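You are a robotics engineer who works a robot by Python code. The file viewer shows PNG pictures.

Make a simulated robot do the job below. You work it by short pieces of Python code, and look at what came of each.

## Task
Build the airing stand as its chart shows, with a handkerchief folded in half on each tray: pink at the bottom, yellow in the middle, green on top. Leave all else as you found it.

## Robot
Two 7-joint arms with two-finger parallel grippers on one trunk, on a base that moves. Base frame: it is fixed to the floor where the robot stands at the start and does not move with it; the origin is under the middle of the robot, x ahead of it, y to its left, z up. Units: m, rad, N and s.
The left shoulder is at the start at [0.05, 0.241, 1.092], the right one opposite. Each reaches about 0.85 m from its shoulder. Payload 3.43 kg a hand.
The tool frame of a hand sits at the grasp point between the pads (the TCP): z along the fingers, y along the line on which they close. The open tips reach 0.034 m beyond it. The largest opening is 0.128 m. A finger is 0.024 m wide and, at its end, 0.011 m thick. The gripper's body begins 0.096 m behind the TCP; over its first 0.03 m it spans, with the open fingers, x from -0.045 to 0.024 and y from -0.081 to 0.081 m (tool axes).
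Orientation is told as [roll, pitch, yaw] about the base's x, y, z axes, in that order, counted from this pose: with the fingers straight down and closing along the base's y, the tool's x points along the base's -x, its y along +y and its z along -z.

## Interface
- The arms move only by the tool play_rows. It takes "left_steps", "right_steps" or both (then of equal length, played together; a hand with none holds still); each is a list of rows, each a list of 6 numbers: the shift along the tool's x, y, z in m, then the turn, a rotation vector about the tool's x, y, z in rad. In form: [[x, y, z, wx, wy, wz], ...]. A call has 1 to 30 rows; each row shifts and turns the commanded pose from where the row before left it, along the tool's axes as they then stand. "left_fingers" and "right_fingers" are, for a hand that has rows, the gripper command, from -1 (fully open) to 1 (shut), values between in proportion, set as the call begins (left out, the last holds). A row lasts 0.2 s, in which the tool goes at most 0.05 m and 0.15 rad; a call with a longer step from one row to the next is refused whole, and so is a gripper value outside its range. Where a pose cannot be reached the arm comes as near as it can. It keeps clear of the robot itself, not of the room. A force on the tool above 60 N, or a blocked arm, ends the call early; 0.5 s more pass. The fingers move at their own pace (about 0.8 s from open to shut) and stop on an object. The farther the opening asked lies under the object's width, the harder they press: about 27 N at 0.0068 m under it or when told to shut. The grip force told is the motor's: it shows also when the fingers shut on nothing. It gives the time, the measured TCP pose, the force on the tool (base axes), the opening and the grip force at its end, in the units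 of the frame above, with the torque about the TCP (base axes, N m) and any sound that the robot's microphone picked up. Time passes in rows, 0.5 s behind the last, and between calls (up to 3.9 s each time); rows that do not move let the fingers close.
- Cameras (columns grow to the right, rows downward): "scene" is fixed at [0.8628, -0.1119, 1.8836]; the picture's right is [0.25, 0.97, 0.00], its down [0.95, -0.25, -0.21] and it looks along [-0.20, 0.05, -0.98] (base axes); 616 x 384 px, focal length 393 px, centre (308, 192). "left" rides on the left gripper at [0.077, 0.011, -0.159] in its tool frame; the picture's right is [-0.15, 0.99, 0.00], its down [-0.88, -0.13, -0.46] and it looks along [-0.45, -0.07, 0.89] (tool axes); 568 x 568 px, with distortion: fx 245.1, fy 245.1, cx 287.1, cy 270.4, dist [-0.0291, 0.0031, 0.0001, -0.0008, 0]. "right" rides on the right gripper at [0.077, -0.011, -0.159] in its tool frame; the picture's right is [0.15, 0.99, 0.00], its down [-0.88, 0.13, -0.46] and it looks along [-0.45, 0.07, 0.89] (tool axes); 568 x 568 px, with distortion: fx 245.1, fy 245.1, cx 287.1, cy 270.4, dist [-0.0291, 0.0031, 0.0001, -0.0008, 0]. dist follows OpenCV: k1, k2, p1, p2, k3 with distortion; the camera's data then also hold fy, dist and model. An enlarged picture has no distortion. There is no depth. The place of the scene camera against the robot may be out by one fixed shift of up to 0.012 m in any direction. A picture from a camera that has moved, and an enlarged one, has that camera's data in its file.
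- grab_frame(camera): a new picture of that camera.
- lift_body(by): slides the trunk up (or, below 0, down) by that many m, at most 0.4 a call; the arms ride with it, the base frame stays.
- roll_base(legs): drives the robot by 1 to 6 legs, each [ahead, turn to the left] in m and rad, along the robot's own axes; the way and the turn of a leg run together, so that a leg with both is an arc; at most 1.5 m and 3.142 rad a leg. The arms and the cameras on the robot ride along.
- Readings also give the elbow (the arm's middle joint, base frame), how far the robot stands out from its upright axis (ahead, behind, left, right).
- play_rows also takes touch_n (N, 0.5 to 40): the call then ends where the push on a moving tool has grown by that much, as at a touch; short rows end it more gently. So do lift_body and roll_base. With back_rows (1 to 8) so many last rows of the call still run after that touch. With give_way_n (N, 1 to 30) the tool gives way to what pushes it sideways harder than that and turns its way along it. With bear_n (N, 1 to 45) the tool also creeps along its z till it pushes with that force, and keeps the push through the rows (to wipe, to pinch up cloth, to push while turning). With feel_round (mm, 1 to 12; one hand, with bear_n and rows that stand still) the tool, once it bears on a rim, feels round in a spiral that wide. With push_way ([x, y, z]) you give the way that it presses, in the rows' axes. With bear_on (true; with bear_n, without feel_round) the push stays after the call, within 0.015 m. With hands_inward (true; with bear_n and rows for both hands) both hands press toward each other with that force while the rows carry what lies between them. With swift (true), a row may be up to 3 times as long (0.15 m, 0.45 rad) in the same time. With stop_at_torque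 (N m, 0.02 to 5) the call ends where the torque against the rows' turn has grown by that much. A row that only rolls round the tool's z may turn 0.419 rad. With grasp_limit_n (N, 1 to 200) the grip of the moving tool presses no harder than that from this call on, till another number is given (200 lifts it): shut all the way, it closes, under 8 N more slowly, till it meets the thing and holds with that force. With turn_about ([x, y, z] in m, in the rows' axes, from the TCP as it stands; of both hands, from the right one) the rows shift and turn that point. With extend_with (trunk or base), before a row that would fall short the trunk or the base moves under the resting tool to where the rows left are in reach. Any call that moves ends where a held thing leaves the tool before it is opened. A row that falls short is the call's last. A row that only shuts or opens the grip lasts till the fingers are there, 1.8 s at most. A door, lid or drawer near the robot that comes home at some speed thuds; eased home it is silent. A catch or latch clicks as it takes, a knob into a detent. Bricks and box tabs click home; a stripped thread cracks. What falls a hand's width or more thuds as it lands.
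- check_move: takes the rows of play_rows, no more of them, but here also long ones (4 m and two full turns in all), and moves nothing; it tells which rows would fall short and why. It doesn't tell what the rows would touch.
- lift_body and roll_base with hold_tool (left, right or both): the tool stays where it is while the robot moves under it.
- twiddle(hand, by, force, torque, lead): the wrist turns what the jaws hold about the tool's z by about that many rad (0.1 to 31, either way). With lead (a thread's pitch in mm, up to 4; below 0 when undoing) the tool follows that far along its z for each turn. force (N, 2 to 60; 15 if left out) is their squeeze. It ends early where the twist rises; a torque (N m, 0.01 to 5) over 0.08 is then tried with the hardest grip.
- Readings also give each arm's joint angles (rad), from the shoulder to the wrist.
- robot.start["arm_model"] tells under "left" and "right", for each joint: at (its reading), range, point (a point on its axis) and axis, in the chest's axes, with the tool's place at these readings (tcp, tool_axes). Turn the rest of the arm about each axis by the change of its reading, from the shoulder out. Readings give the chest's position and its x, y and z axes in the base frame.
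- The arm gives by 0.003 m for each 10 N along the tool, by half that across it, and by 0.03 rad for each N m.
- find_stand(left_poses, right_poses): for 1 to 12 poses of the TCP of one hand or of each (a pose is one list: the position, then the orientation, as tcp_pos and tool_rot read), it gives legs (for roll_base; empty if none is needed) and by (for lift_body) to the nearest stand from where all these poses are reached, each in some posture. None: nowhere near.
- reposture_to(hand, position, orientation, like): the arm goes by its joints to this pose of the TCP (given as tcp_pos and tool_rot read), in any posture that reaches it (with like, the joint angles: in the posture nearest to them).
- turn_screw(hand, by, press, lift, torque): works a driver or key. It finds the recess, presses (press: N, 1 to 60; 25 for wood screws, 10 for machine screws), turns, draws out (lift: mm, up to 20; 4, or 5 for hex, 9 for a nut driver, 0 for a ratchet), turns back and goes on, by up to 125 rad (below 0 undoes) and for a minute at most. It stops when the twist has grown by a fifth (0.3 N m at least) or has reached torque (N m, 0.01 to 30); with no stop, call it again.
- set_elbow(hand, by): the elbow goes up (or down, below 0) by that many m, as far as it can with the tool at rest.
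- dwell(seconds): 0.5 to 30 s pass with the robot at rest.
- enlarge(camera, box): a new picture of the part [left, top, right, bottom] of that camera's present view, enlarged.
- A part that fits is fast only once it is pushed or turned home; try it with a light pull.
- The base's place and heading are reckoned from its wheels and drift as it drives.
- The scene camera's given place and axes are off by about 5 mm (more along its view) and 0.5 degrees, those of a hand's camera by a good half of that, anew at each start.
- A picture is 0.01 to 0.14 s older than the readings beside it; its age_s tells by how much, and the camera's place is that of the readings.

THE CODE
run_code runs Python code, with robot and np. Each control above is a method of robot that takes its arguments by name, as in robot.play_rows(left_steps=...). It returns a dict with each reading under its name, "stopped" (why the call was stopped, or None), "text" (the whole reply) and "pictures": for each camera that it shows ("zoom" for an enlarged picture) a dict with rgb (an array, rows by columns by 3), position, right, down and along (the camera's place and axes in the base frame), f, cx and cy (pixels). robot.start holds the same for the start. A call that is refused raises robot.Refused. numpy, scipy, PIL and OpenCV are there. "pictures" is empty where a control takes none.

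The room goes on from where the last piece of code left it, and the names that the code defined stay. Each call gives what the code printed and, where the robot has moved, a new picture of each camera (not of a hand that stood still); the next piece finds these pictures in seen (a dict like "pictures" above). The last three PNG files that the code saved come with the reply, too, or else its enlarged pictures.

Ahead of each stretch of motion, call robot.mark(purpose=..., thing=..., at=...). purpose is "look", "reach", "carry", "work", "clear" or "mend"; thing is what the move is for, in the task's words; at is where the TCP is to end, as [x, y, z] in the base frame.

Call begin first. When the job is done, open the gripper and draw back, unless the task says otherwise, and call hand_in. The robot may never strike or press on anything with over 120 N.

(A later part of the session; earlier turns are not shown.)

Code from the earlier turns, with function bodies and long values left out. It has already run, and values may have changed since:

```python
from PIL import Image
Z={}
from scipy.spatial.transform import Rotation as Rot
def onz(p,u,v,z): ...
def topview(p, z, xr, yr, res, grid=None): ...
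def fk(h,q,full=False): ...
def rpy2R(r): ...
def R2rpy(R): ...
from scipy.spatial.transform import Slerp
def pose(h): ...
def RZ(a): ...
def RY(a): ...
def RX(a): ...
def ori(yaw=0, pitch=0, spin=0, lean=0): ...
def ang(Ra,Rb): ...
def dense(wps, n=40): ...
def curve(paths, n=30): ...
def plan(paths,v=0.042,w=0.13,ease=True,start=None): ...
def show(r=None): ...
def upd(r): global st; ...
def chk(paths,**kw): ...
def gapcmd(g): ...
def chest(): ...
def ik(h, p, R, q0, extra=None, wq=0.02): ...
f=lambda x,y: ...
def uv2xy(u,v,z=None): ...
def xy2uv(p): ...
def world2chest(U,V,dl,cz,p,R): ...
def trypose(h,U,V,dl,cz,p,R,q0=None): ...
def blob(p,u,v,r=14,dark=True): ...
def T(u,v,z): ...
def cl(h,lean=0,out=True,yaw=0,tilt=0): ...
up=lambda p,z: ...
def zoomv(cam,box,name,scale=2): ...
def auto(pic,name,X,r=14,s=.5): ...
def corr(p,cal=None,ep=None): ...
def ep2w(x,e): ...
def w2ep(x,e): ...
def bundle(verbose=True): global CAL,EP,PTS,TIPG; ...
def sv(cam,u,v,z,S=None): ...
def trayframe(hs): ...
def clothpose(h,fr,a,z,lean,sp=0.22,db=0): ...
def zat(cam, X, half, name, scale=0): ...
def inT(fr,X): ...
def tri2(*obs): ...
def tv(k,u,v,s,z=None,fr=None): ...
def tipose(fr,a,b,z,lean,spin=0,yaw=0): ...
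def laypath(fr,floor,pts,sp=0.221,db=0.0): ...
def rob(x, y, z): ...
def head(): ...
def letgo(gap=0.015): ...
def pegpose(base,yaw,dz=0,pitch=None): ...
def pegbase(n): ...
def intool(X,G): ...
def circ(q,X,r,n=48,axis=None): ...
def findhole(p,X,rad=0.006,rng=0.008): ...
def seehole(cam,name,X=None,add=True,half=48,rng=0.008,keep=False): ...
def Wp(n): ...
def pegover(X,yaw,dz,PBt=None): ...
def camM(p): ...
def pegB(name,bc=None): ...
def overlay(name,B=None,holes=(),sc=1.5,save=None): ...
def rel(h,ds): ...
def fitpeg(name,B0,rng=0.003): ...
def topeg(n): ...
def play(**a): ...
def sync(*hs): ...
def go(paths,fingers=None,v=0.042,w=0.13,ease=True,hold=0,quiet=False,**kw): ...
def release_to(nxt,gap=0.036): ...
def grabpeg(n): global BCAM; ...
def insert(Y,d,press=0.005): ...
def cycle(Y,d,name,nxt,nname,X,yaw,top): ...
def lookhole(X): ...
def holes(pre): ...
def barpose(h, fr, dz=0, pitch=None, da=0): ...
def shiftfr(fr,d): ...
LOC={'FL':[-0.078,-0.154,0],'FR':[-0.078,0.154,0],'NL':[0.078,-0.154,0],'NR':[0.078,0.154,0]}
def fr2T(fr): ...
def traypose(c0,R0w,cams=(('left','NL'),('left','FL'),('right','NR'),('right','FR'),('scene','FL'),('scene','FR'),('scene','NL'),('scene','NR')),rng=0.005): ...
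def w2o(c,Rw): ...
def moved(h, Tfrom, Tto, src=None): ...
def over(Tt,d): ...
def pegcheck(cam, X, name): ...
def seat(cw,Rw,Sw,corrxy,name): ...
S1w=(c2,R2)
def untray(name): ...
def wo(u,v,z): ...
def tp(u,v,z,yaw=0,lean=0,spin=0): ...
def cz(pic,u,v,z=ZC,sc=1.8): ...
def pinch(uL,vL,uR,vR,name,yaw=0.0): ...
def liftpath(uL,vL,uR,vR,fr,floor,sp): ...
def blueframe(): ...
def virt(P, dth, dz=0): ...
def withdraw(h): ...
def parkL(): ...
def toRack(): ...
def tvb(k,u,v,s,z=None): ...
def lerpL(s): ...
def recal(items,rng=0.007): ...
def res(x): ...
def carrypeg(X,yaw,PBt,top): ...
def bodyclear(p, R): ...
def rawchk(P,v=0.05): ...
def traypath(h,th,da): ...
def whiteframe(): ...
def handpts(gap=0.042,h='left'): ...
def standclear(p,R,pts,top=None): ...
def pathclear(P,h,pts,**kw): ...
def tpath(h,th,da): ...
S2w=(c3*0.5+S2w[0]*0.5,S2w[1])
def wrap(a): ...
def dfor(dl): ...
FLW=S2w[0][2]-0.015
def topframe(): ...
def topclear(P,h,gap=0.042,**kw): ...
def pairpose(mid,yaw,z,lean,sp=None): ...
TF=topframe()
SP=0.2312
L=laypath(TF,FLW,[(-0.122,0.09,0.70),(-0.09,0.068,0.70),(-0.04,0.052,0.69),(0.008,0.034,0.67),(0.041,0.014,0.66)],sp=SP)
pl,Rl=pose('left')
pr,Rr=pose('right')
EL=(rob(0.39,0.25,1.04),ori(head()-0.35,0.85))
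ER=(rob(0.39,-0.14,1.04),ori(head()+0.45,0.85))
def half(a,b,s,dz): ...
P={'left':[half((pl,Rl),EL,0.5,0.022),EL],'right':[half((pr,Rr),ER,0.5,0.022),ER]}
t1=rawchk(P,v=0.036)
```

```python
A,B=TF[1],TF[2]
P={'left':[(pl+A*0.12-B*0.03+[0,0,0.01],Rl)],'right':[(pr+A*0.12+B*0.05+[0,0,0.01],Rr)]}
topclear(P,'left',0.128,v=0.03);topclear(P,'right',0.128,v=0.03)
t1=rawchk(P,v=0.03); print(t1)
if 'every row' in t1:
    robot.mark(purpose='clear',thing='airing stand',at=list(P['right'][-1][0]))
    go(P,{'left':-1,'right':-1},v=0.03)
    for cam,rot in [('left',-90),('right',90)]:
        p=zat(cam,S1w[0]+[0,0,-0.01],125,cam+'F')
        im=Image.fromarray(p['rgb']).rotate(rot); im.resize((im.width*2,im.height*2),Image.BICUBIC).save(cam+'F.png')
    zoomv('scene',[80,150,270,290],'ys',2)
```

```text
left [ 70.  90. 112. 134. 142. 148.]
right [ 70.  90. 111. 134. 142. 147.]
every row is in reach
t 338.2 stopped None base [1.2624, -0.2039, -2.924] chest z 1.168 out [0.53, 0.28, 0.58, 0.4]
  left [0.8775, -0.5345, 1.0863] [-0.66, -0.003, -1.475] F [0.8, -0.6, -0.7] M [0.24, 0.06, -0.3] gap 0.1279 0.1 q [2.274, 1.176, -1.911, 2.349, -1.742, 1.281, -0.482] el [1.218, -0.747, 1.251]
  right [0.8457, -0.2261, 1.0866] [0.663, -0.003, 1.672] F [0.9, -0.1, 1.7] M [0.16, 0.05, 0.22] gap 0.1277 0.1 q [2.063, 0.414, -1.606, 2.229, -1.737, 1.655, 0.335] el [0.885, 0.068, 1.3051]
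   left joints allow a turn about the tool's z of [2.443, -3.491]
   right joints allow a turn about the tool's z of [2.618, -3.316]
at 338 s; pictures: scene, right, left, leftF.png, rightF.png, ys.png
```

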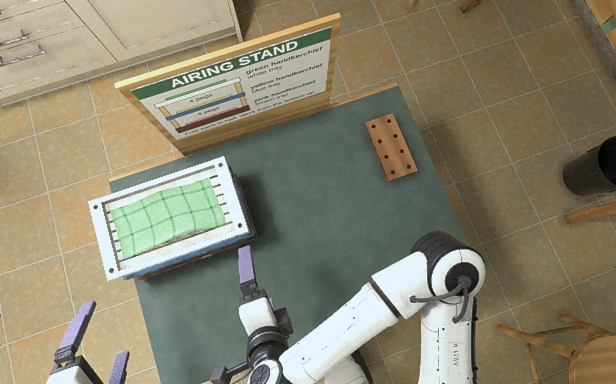

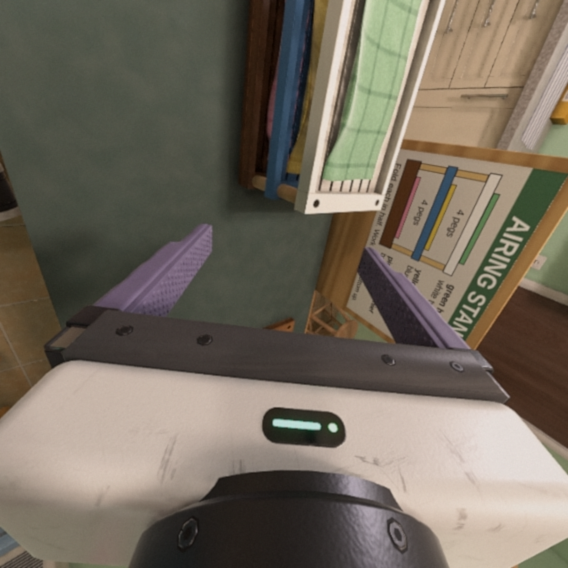

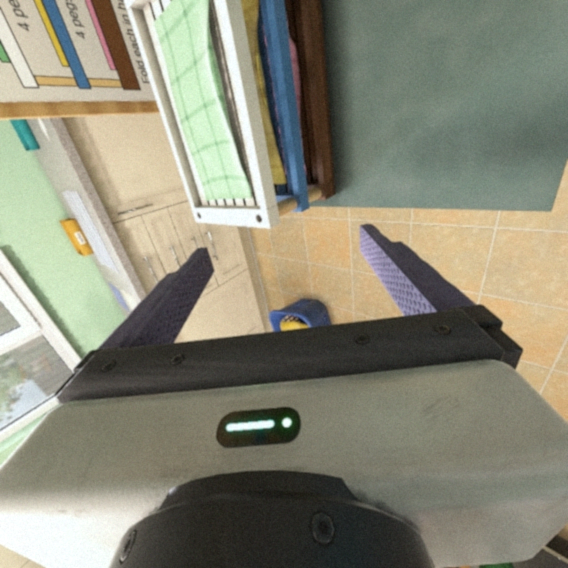

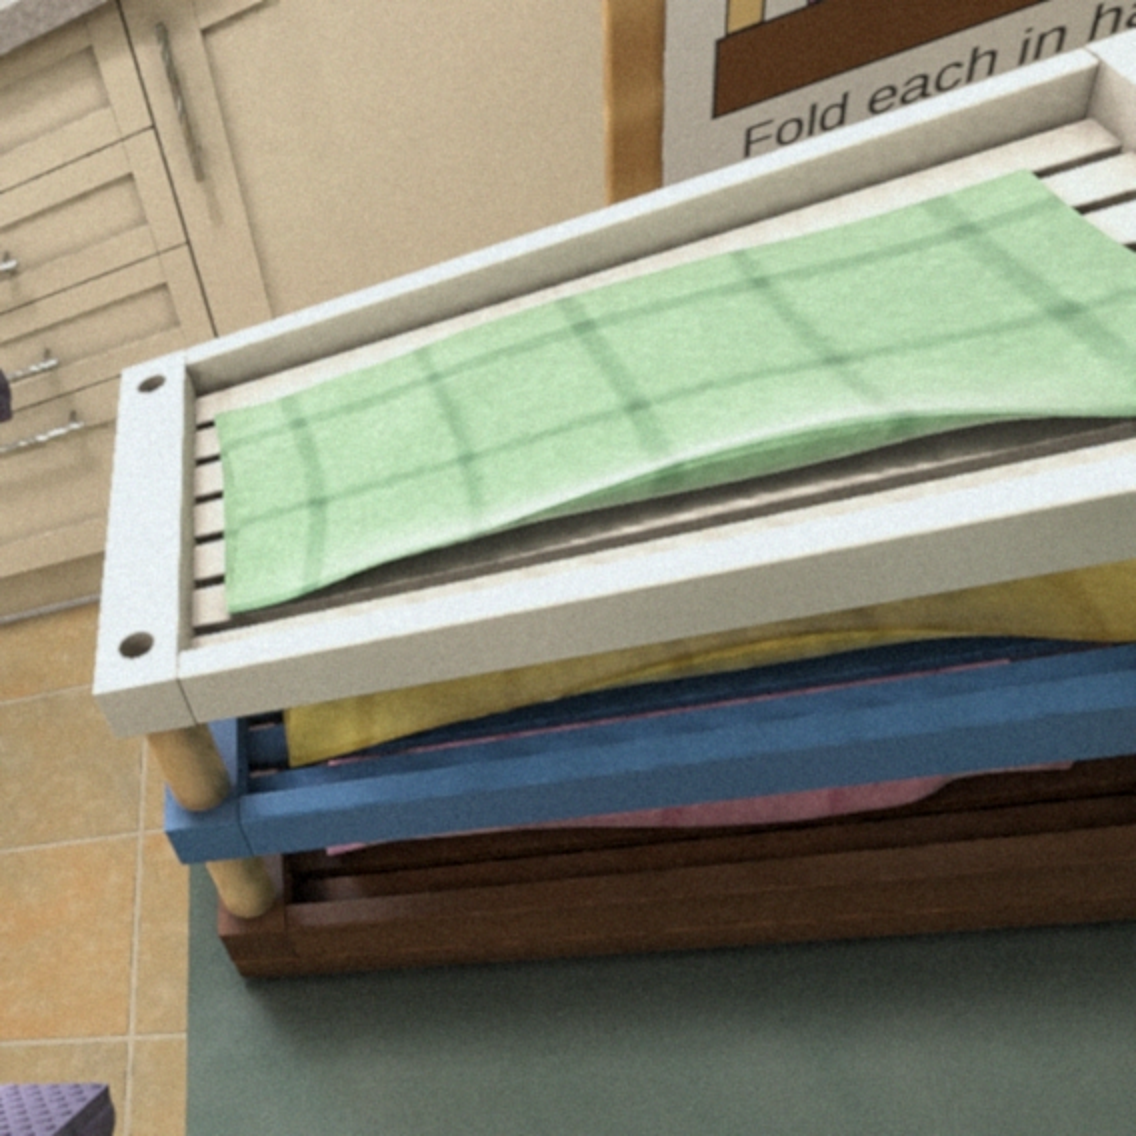

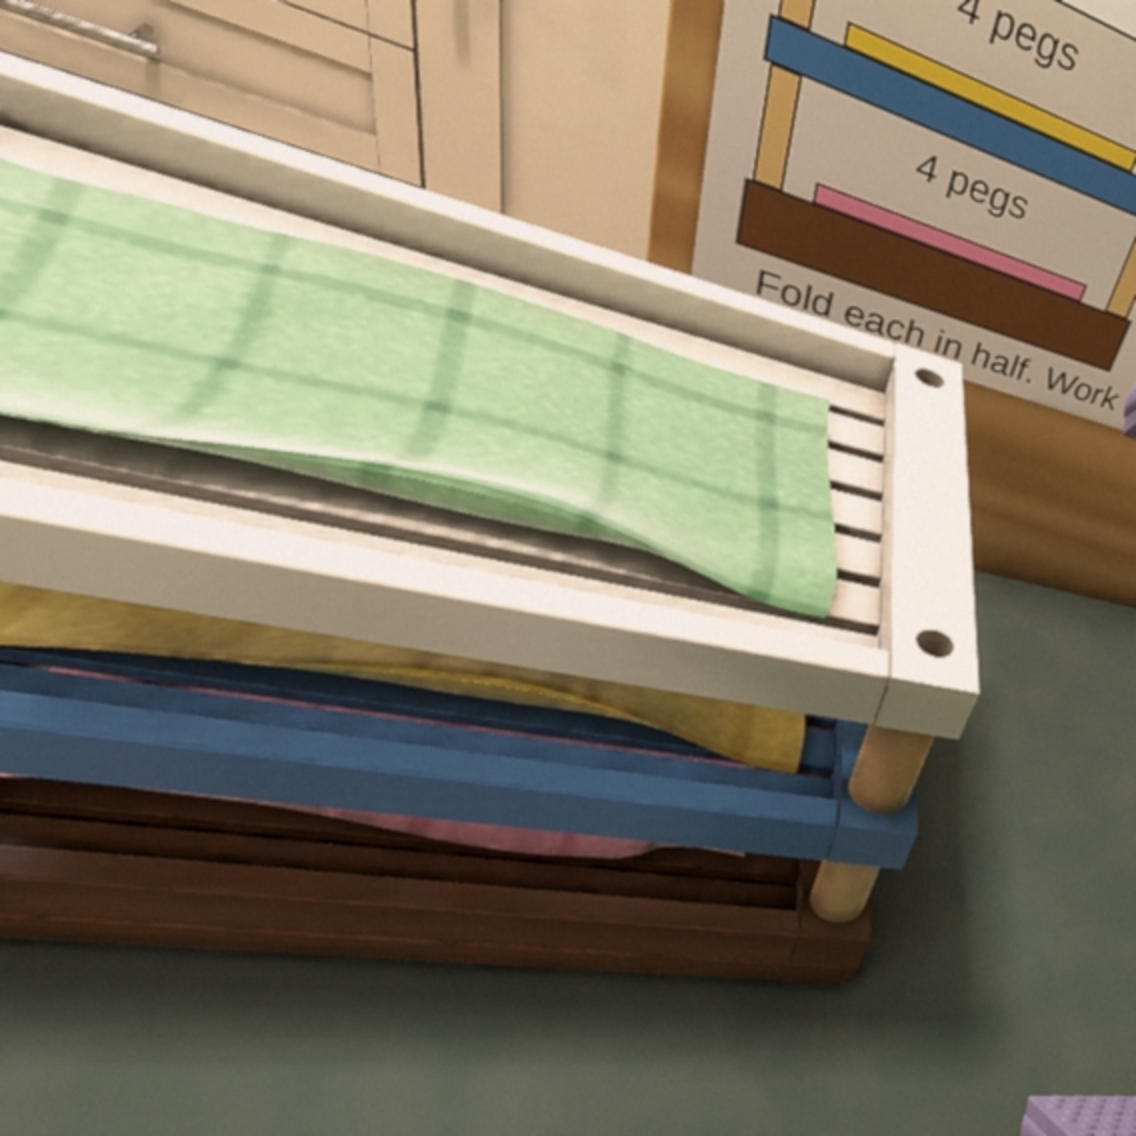

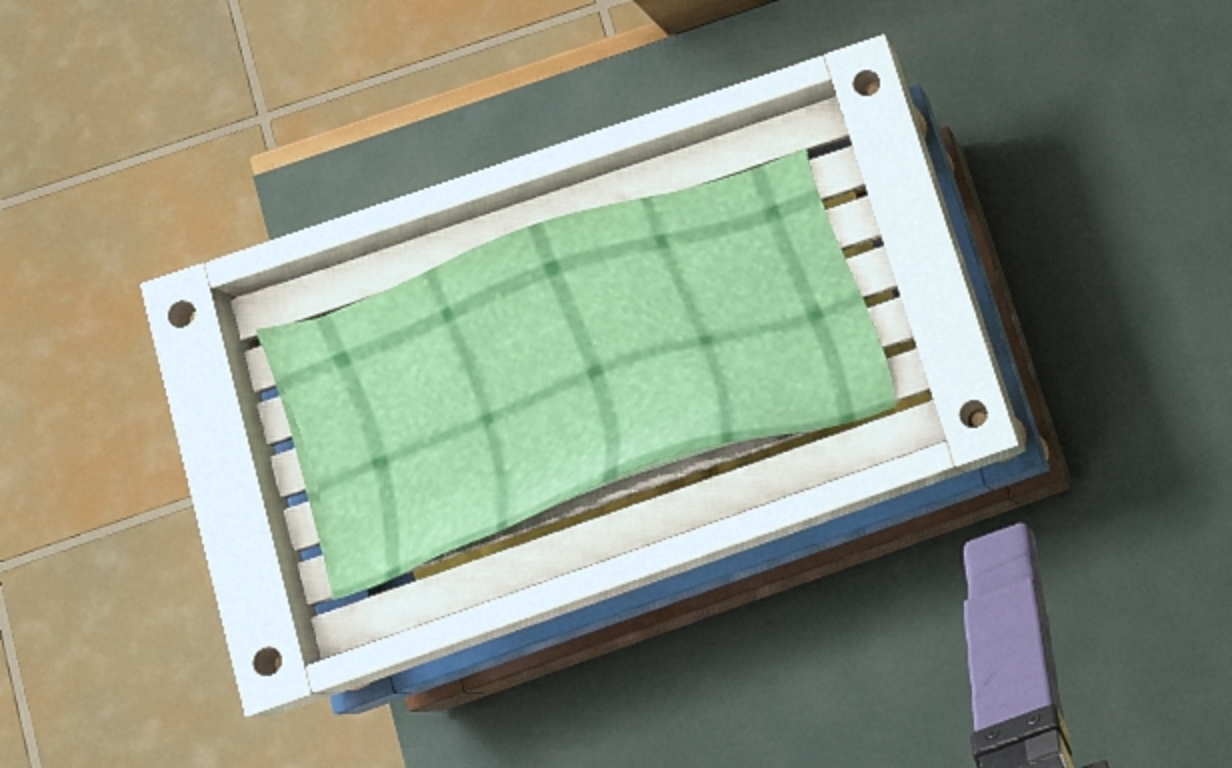

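```python
TFw=trayframe([S2w[0]+S2w[1]@np.array(LOC[n]) for n in ['FL','FR','NL','NR']])
for uv in [(258,329),(333,598),(806,150),(897,407)]: print(uv,inT(TFw,onz(corr(Z['ys']),uv[0]/2,uv[1]/2,FLW+0.002)).round(4))
c4,R4=traypose(S2w[0],S2w[1],cams=(('scene','FL'),('scene','FR'),('scene','NL'),('scene','NR'),('left','NL'),('left','FL'),('right','NR'),('right','FR')))
a=robot.start['pictures']['scene']['rgb']; b=robot.grab_frame(camera='scene')['pictures']['scene']['rgb']
Image.fromarray(np.vstack([a,b])).resize((924,1152),Image.BICUBIC).save('cmp.png')
```

```text
(258, 329) [-0.0651 -0.1306  0.9503]
(333, 598) [ 0.0588 -0.1281  0.9503]
(806, 150) [-0.0621  0.1177  0.9503]
(897, 407) [0.0613 0.1218 0.9503]
  scene FL [-0.3 -0.4] 0.55 5.94 True
  scene FR [ 0.1 -0.3] 0.53 5.94 True
  scene NL [-0.3 -0.8] 0.57 5.96 True
  scene NR [-0.2 -0.4] 0.57 5.96 True
  left NL [-0.2 -0.1] 0.51 5.96 True
  left FL [0.4 0.1] 0.42 5.8 True
  right NR [-0.3  0.3] 0.54 5.97 True
  right FR [0.2 0.3] 0.43 5.87 True
  pose delta mm [-0.  -0.2  0.2] rot [ 0.0004 -0.0033 -0.0007] rms 0.65
at 338 s; pictures: cmp.png
```

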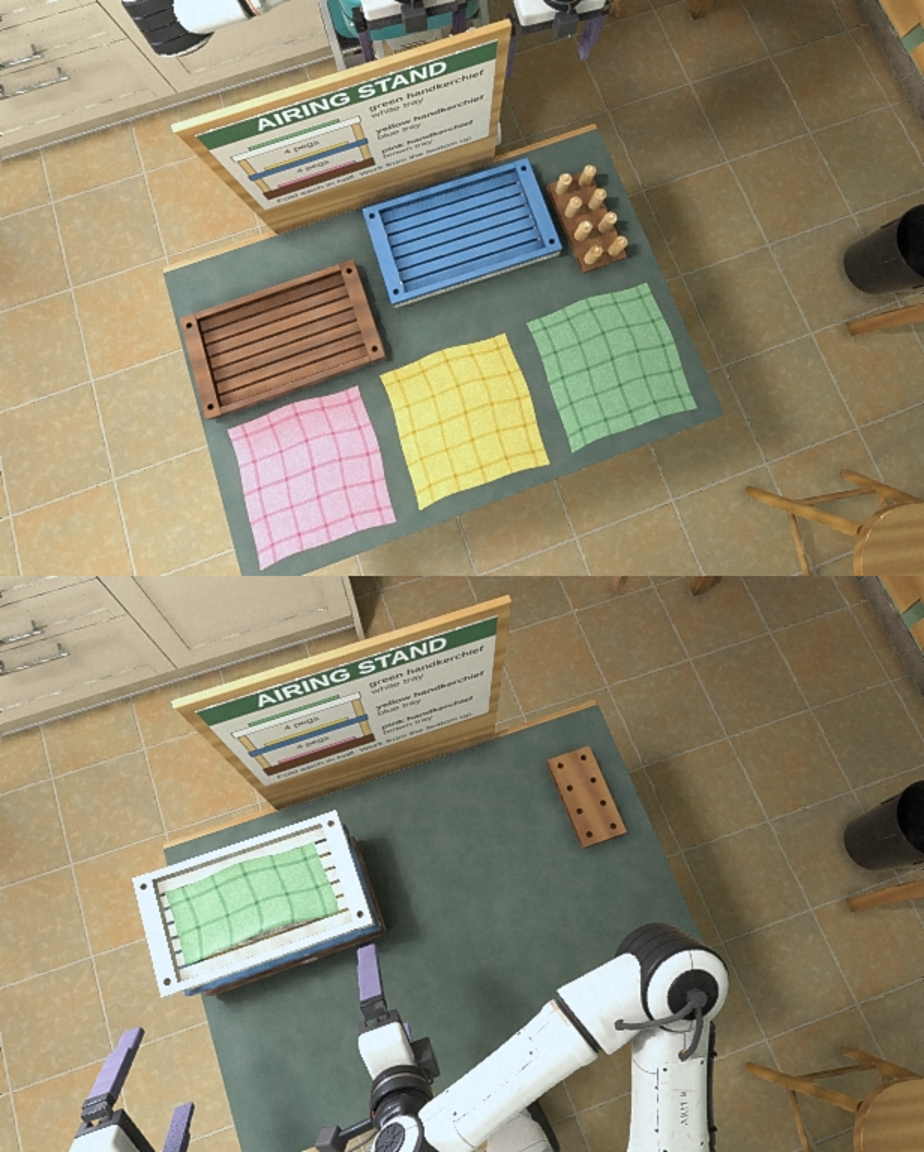

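Request:
hand_in()

```text
Handed in.
```

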